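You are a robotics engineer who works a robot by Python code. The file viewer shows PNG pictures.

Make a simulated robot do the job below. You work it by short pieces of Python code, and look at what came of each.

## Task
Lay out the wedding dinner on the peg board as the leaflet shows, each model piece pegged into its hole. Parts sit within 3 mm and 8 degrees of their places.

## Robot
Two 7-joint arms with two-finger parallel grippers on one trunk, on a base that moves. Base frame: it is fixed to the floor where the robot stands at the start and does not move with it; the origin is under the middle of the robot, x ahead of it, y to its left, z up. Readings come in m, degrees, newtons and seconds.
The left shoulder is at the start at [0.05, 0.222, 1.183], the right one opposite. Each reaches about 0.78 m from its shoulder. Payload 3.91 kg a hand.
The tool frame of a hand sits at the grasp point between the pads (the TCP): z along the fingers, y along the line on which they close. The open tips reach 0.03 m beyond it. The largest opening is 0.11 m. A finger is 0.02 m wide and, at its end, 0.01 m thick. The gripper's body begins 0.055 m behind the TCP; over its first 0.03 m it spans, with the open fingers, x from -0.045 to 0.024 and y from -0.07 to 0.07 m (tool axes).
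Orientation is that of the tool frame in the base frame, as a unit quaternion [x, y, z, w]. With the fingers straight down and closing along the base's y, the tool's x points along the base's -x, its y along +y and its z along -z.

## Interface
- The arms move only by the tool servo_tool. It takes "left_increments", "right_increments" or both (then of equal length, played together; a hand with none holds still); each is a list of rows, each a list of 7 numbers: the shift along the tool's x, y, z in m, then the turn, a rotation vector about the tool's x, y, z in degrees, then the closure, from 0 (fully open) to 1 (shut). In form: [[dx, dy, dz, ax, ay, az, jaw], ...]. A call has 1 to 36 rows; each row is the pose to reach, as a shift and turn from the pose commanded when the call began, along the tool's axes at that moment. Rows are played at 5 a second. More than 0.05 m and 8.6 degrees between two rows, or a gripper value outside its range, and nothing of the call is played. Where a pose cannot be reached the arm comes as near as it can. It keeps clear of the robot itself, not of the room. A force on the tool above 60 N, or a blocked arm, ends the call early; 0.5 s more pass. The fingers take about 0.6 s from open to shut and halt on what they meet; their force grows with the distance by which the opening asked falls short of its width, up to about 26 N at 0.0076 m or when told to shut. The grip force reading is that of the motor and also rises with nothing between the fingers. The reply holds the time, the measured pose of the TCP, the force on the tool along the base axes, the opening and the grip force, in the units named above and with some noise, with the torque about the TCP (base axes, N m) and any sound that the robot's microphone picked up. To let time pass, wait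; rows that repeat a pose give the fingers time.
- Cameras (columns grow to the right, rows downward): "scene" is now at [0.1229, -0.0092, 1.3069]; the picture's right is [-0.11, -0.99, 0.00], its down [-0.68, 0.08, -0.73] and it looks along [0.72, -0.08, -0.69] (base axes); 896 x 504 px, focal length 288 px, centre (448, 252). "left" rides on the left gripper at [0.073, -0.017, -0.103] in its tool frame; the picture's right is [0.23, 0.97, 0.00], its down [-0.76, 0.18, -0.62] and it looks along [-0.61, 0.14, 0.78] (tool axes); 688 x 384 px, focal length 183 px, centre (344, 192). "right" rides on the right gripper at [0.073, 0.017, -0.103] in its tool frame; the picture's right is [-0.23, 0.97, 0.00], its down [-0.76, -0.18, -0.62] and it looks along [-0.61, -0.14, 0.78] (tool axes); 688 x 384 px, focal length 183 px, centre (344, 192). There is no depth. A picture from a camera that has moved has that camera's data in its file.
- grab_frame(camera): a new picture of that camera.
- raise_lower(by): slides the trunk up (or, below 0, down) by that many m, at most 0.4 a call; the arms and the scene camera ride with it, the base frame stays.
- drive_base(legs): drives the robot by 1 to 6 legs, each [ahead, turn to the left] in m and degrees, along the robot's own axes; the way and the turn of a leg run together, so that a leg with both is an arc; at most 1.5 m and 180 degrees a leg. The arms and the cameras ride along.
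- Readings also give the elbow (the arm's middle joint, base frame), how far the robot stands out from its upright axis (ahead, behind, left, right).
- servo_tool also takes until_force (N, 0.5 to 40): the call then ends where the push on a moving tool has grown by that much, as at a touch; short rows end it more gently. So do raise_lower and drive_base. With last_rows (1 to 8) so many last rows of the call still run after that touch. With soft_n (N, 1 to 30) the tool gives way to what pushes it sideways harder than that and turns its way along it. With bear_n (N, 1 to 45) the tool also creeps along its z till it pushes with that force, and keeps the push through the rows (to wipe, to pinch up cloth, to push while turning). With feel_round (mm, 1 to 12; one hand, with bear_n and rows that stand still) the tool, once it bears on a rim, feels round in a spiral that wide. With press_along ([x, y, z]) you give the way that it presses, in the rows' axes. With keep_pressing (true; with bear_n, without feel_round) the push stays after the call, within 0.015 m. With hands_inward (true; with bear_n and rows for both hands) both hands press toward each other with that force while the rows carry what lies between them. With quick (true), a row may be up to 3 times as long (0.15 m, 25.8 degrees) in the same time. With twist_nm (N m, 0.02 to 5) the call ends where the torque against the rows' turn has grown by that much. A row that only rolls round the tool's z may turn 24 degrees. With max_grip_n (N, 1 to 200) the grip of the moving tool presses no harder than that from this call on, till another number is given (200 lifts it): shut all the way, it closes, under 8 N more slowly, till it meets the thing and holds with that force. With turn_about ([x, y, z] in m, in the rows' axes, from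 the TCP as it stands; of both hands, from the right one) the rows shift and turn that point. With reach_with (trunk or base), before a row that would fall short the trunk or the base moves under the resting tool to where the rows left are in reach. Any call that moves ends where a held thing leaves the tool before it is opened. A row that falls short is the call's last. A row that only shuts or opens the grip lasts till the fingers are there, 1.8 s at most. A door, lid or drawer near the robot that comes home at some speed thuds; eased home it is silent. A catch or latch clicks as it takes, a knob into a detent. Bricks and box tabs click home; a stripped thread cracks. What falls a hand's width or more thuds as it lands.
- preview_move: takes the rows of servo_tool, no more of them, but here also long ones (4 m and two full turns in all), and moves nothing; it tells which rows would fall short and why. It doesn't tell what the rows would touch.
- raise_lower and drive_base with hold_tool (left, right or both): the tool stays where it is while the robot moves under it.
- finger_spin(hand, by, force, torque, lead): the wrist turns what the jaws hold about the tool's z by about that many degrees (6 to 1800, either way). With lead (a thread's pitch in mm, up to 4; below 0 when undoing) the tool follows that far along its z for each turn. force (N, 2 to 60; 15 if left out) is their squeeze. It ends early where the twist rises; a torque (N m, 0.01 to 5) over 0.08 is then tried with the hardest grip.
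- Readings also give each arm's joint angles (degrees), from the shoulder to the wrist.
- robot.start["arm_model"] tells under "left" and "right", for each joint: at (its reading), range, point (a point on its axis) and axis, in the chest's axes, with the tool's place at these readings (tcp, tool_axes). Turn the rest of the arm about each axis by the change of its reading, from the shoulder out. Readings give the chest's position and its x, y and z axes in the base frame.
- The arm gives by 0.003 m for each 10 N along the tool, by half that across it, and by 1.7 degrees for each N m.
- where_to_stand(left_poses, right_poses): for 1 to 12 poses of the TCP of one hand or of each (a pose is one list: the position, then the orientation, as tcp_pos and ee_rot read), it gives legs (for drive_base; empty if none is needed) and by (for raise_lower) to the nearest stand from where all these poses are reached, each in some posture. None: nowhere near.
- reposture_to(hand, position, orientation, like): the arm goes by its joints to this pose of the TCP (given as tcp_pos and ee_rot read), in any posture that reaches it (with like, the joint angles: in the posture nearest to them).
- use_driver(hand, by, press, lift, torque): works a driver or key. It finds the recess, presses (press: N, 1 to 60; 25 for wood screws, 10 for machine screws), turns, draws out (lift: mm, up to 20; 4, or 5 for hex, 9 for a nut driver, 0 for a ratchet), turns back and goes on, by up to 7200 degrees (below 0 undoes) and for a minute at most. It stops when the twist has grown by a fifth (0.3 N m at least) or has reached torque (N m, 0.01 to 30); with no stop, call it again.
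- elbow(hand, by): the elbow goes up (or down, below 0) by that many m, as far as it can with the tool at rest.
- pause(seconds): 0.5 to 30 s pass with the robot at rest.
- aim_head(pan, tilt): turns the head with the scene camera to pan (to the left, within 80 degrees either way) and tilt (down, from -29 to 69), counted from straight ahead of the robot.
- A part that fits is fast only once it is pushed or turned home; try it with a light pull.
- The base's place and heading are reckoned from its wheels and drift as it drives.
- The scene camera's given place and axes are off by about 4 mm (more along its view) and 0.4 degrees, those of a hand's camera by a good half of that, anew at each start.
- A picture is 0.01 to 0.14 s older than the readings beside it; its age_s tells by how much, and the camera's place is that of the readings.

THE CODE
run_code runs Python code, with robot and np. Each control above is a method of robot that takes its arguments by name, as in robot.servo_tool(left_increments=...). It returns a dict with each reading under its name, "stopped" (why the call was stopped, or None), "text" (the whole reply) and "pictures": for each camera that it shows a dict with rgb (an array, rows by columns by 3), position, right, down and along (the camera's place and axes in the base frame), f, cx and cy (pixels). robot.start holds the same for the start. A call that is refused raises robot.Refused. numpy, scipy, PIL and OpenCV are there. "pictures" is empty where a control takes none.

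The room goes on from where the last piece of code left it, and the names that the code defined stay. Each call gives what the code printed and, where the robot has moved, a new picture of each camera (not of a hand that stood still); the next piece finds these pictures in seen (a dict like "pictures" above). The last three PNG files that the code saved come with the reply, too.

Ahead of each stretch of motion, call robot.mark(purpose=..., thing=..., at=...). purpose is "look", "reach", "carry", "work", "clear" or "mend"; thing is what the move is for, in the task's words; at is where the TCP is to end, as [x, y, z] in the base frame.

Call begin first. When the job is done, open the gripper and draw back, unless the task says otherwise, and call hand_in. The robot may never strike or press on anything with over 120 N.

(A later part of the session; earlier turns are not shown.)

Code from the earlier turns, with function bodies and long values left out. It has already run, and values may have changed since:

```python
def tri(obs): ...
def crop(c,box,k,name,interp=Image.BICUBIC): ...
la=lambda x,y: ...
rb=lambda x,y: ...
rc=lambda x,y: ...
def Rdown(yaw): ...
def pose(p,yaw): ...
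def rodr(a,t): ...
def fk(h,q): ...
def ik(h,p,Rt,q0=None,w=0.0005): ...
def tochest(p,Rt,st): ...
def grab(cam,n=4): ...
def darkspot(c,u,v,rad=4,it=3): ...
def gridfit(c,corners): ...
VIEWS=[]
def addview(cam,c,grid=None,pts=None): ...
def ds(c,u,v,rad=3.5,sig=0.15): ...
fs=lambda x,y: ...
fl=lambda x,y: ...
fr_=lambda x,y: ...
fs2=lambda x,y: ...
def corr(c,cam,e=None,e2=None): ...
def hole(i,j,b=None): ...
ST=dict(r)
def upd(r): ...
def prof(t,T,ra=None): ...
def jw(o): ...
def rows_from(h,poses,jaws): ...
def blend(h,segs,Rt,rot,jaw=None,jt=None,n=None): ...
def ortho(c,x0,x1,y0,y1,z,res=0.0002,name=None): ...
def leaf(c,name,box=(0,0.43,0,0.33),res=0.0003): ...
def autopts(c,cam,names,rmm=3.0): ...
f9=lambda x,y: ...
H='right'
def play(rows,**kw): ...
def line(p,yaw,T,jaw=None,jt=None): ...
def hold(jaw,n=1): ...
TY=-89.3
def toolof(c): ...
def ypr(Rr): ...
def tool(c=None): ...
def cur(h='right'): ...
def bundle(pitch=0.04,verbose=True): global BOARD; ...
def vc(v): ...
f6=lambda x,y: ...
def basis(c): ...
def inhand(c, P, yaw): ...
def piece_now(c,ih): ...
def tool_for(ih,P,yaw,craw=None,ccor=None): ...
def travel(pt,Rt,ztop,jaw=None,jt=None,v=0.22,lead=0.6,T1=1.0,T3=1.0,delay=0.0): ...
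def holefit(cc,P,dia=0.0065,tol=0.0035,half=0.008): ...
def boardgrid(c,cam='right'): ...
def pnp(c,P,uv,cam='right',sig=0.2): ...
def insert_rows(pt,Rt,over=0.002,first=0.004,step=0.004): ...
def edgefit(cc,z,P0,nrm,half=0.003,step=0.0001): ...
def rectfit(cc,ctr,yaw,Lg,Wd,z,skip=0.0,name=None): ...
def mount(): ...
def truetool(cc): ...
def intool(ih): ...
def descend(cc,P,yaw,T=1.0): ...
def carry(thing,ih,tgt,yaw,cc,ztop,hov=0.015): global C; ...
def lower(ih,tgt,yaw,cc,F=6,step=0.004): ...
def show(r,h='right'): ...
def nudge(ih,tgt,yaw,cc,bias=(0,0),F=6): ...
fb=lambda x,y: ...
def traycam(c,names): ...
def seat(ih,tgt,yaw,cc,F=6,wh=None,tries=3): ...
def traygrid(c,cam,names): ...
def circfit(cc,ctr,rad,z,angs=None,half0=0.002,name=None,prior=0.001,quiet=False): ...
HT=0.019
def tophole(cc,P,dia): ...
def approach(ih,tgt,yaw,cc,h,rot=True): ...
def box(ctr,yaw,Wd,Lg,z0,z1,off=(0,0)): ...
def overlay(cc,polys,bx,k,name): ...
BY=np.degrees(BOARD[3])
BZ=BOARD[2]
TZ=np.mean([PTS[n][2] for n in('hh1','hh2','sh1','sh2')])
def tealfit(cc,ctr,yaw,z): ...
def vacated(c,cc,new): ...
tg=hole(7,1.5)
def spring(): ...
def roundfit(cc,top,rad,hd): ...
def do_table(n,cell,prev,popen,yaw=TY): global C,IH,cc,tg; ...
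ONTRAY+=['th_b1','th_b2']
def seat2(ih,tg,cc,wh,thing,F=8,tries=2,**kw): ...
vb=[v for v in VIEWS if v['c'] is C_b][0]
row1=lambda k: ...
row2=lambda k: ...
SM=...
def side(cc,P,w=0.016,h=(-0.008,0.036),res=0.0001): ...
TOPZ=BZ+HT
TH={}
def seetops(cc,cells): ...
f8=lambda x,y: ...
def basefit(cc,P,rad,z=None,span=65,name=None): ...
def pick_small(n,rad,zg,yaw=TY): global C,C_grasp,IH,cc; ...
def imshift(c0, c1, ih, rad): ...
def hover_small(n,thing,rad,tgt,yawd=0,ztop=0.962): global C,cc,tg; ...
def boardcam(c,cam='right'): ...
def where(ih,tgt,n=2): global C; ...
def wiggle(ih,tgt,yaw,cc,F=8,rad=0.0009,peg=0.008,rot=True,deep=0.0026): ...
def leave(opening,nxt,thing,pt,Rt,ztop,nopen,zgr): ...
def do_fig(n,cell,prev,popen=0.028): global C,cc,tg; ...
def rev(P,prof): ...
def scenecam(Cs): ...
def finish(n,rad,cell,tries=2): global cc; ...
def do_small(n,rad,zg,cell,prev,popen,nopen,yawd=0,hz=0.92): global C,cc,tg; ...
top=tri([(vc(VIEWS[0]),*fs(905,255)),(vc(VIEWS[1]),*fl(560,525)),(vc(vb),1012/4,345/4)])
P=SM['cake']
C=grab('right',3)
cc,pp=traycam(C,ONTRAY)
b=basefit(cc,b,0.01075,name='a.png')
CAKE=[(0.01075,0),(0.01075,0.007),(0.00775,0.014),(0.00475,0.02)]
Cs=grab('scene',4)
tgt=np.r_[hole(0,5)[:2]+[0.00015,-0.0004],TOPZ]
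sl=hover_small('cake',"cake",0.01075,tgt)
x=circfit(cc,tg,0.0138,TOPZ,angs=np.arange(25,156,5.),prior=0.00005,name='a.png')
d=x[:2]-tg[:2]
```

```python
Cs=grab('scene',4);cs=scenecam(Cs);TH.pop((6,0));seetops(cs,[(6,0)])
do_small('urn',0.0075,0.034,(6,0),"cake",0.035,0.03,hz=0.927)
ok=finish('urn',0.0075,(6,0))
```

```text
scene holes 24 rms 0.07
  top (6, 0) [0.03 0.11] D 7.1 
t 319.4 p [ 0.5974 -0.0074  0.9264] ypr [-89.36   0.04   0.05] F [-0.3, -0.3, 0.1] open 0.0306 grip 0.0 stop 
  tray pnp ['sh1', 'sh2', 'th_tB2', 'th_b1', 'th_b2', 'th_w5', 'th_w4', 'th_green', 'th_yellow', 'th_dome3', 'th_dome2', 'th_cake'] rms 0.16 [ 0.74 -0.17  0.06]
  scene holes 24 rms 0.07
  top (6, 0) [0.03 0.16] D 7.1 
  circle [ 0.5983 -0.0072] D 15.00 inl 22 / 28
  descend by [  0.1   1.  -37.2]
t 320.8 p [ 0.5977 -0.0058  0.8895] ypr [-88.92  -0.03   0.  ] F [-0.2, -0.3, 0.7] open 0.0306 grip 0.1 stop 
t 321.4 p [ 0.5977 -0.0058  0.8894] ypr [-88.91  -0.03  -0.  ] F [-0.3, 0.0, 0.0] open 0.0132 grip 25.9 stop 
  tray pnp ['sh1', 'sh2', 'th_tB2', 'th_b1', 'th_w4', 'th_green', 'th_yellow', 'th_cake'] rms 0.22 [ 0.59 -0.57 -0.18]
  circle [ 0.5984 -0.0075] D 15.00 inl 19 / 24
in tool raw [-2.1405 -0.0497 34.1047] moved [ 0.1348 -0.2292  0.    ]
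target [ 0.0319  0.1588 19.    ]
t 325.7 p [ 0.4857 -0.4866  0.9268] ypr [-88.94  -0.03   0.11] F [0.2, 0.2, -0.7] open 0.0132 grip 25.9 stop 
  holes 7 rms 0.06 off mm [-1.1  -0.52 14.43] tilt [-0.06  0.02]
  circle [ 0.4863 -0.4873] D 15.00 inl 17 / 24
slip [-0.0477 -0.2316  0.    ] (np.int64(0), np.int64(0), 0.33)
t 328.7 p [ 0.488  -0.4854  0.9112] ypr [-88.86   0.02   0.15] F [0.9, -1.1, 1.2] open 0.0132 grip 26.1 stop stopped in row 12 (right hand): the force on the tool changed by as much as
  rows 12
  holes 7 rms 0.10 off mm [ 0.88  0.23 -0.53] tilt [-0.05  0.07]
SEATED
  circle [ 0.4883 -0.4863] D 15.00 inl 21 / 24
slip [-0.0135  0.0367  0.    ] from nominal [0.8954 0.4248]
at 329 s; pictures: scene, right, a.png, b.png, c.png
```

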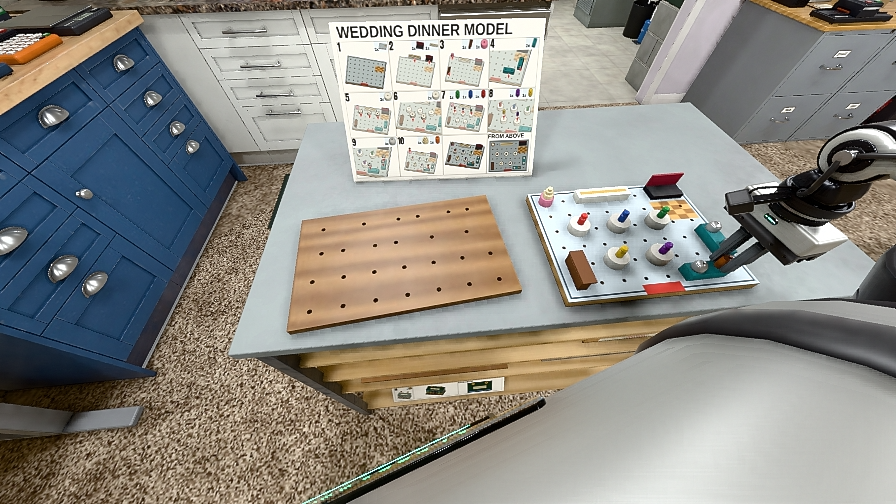

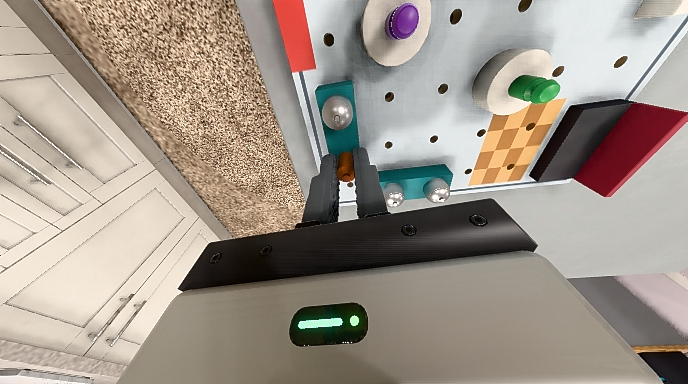

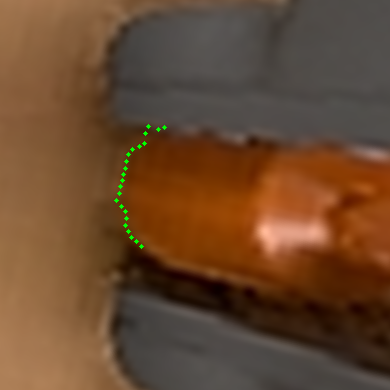

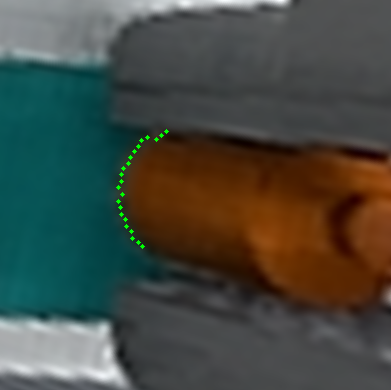

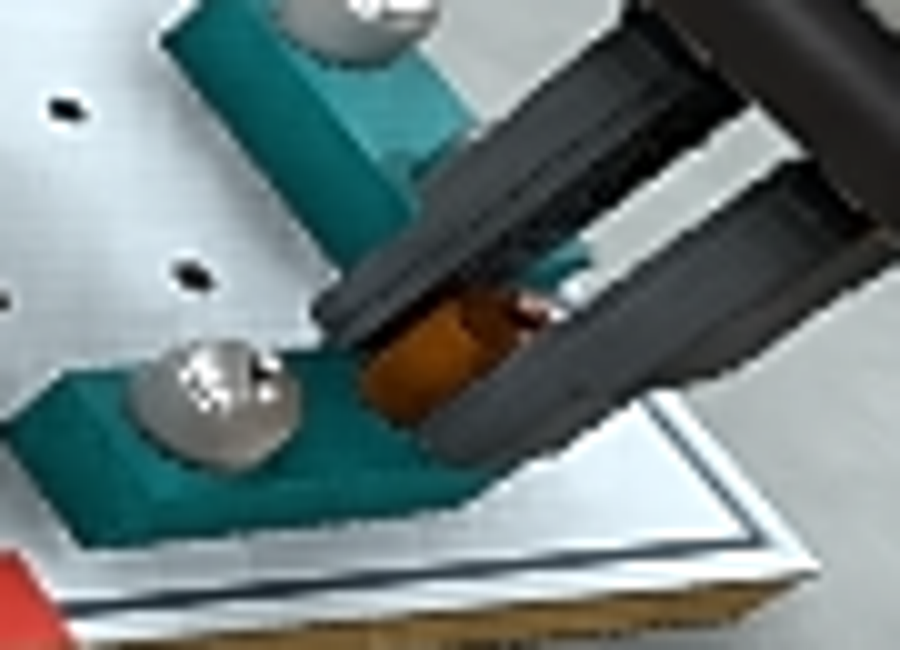

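```python
robot.mark(purpose="clear",thing="orange urn",at=[0.49,-0.49,1.07])
r=play([[0,0,0,0,0,0,jw(0.03)]])
p0,R0=cur()
r=play(blend(H,[([0,0,1.07-p0[2]],0,1.6)],R0,(0,1.0),0.0,(0.8,0.8)));show(r)
C=grab('right',4);cc,g,rms=boardcam(C);print(len(g),rms)
Cs=grab('scene',6);cs=scenecam(Cs)
def model():
    M=[]
    M+=box(hole(6.5,5),BY,0.036,0.068,BZ,BZ+0.010)+box(hole(6.5,5),BY,0.004,0.068,BZ,BZ+0.040,(0.016,0))[1:]
    M+=box(hole(3,5),BY,0.024,0.112,BZ,TOPZ)
    M+=box(hole(0,.5),BY+90,0.018,0.061,BZ,BZ)[:1]+box(hole(0,.5),BY+90,0.025,0.066,BZ,BZ+0.0272,(-0.003,0))[1:]
    M+=box(hole(5.5,0),BY,0.026,0.07,BZ,TOPZ)+box(hole(7,1.5),BY+90,0.026,0.07,BZ,TOPZ)
    up=np.array([0,0,HT])
    for k in[(1,3),(3,3),(5,3),(2,1),(4,1)]: M+=rev(hole(*k),[(0.019,0),(0.019,HT)])+rev(hole(*k)+up,[(0.0065,0),(0.0043,0.0225)])
    M+=rev(hole(0,5),[(0.014,0),(0.014,HT)])+rev(hole(0,5)+up,[(0.01075,0),(0.00475,0.0205)])
    for k in[(5,0),(7,1),(7,2)]: M+=rev(hole(*k)+up,[(0.0105,0),(0.002,0.018)])
    M+=rev(hole(6,0)+up,[(0.0075,0),(0.003,0.0275)])
    return M
overlay(cs,model(),(520,165,770,310),7,'a.png')
overlay(cc,model(),(290,0,570,200),6,'b.png')
crop(Cs,(520,165,770,310),7,'c.png')
```

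```text
t 331.2 p [ 0.4887 -0.4877  1.069 ] ypr [-88.81   0.07   0.16] F [-0.4, -0.9, 0.4] open 0.1099 grip 0.0 stop 
11 0.044452913927901294
  scene holes 24 rms 0.06
at 331 s; pictures: scene, right, a.png, b.png, c.png
```

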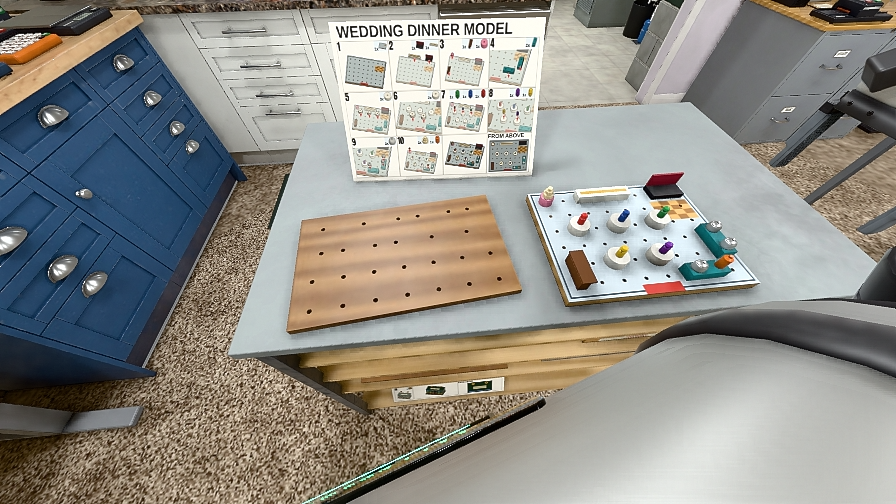

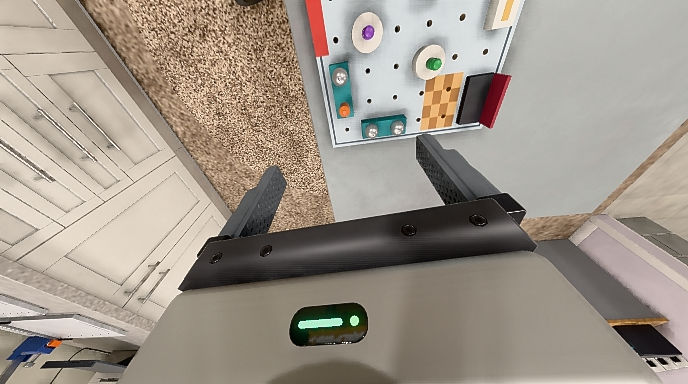

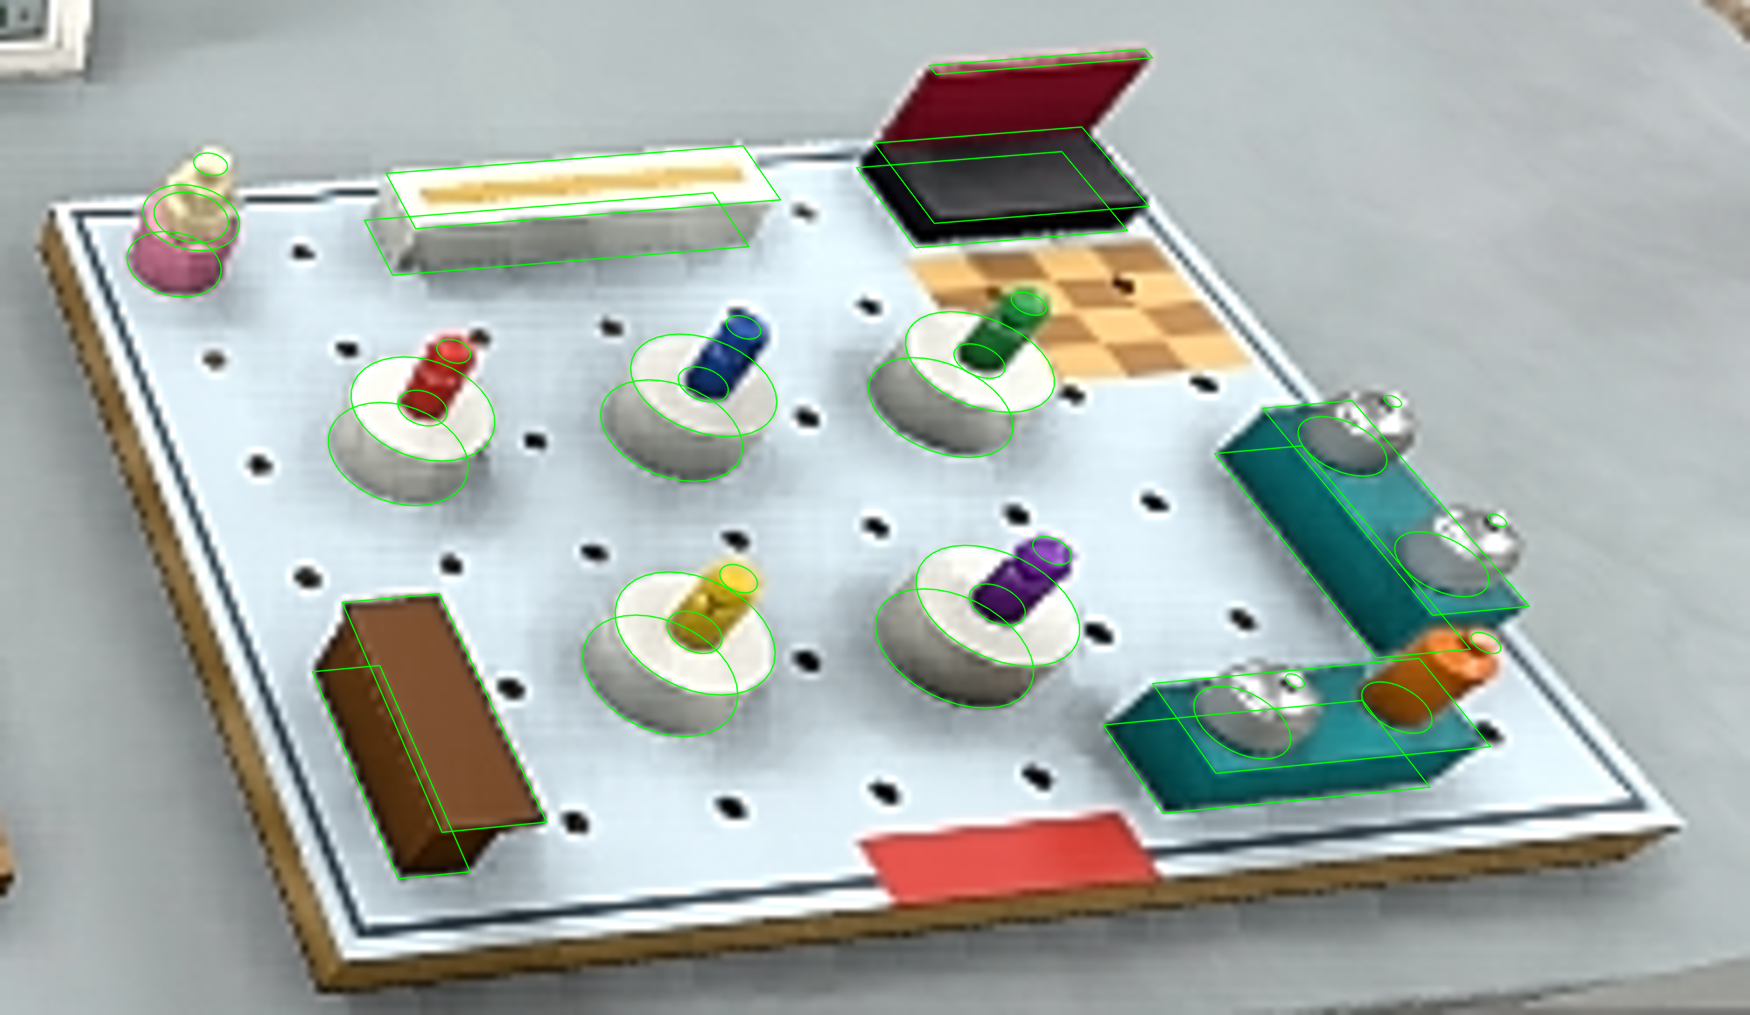

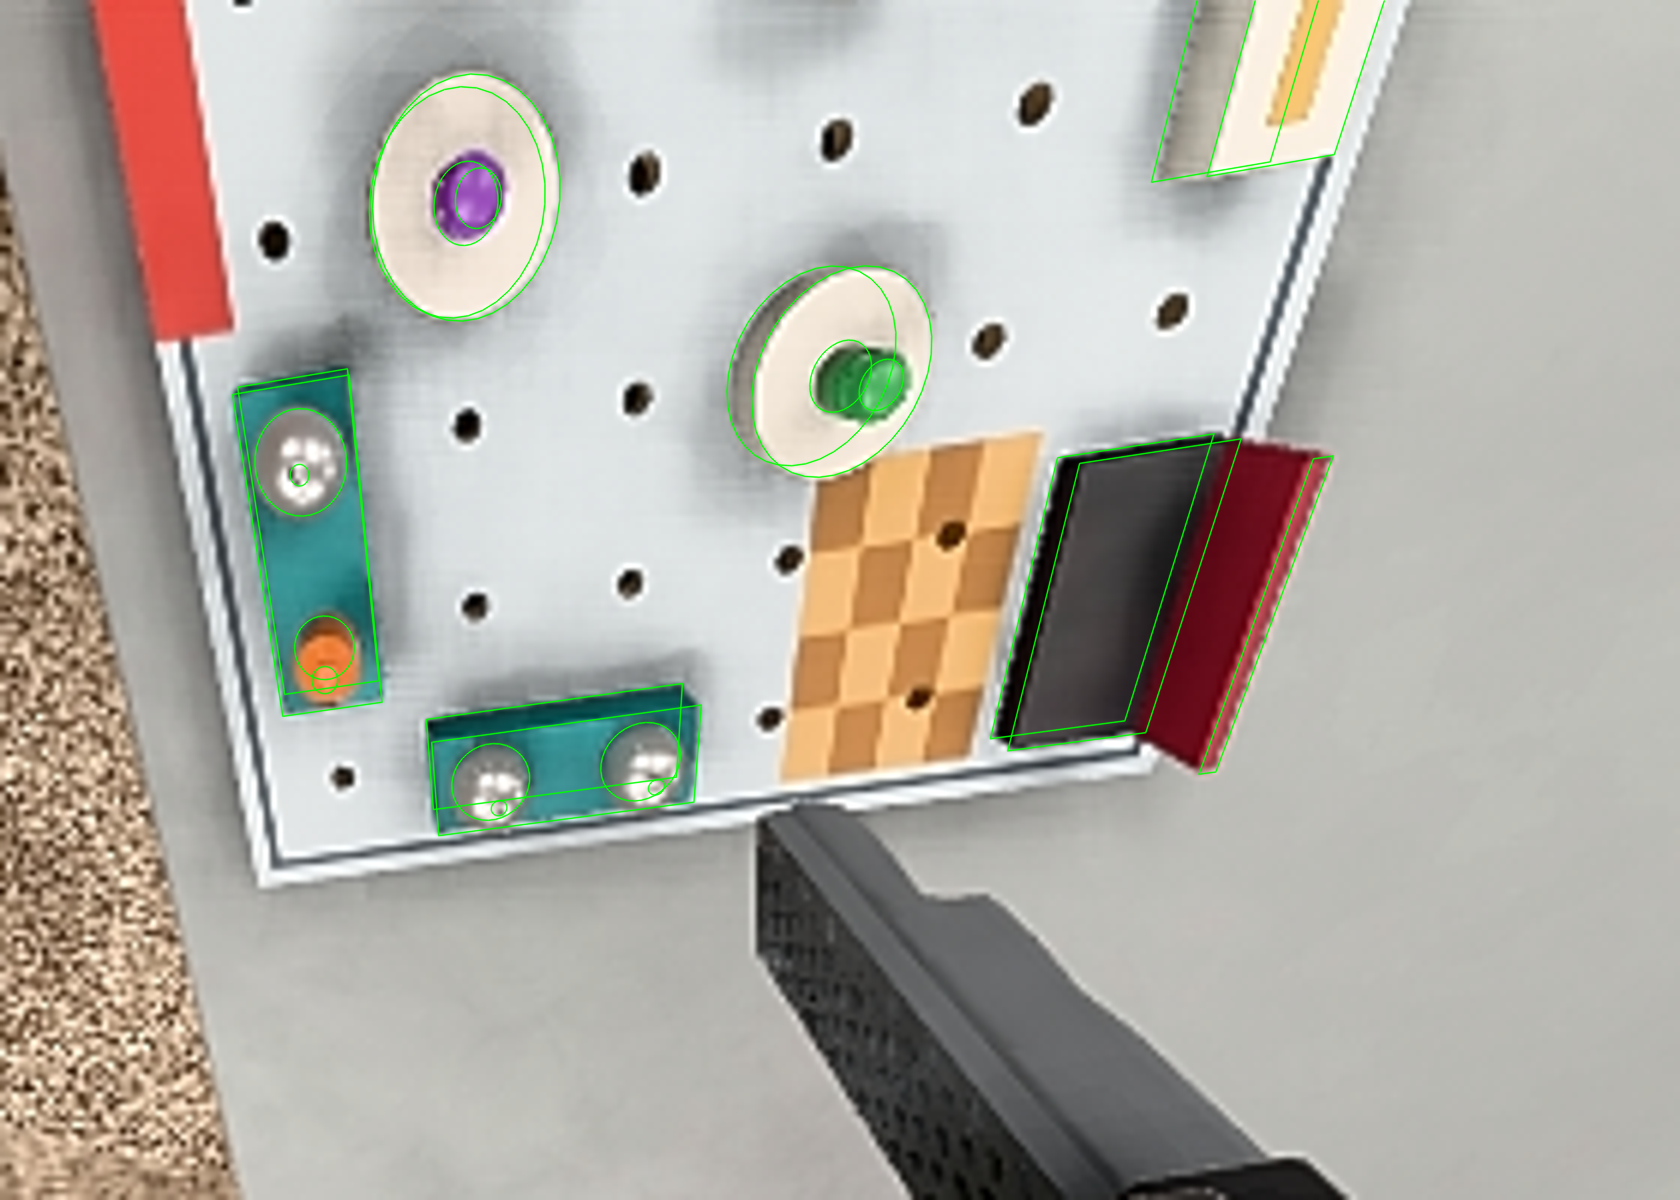

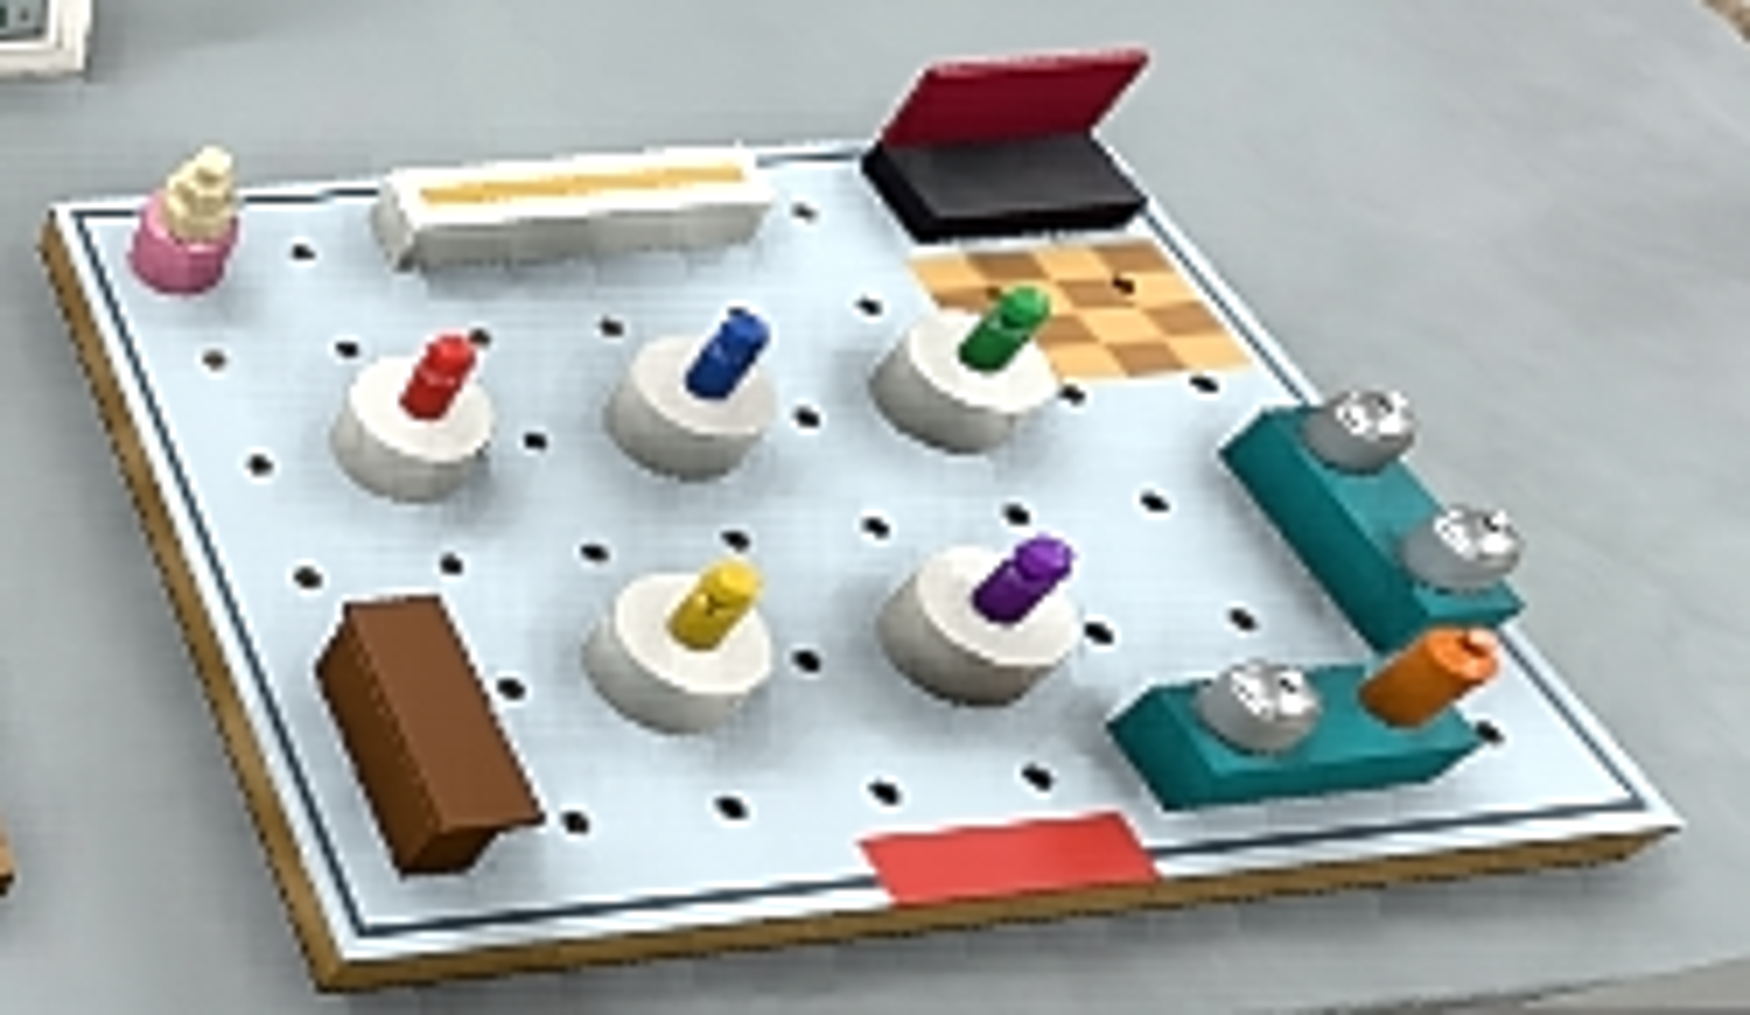

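```python
leaf(vc(vb),'a.png',(0.09,0.22,0.0,0.10),0.0001)
leaf(cs,'b.png',(0.0,0.12,0.0,0.10),0.00012)
print(ST['left_opening'],ST['right_opening'],ST['right_tcp_pos'],ST['left_tcp_pos'])
```

```text
0.1101 0.1099 [0.4876, -0.4882, 1.0685] [0.4098, 0.4902, 1.1095]
at 331 s; pictures: a.png, b.png
```

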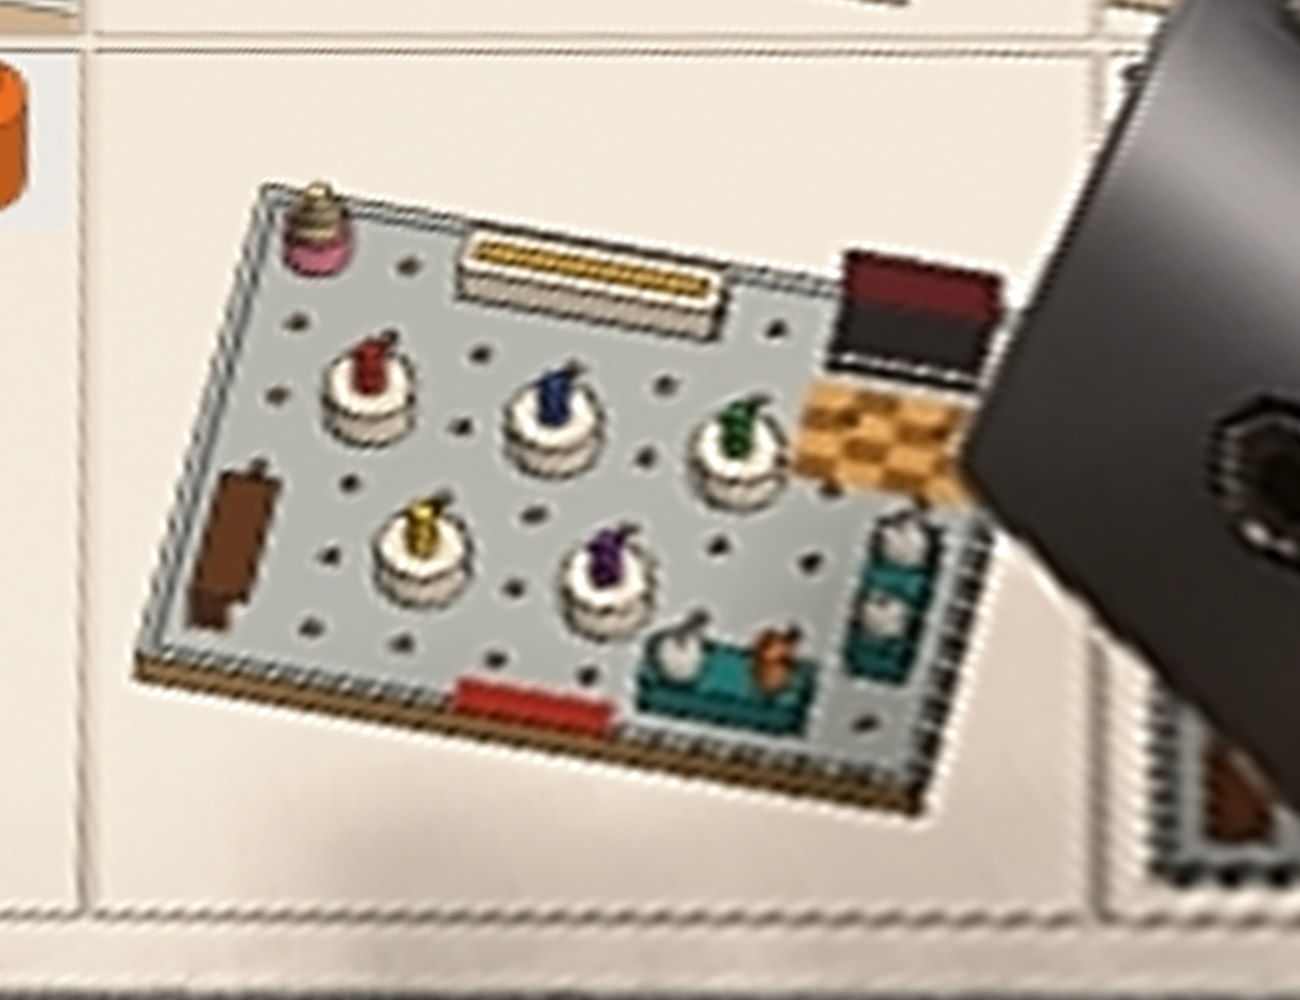

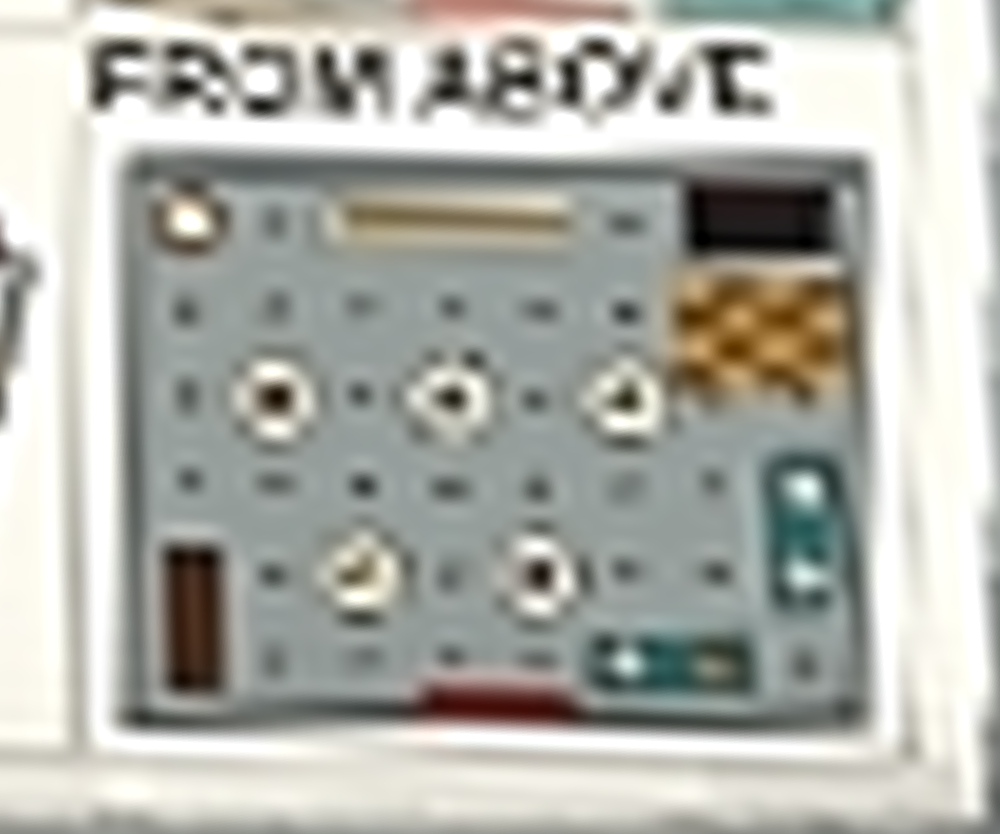

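Request:
hand_in()

```text
Handed in.
```

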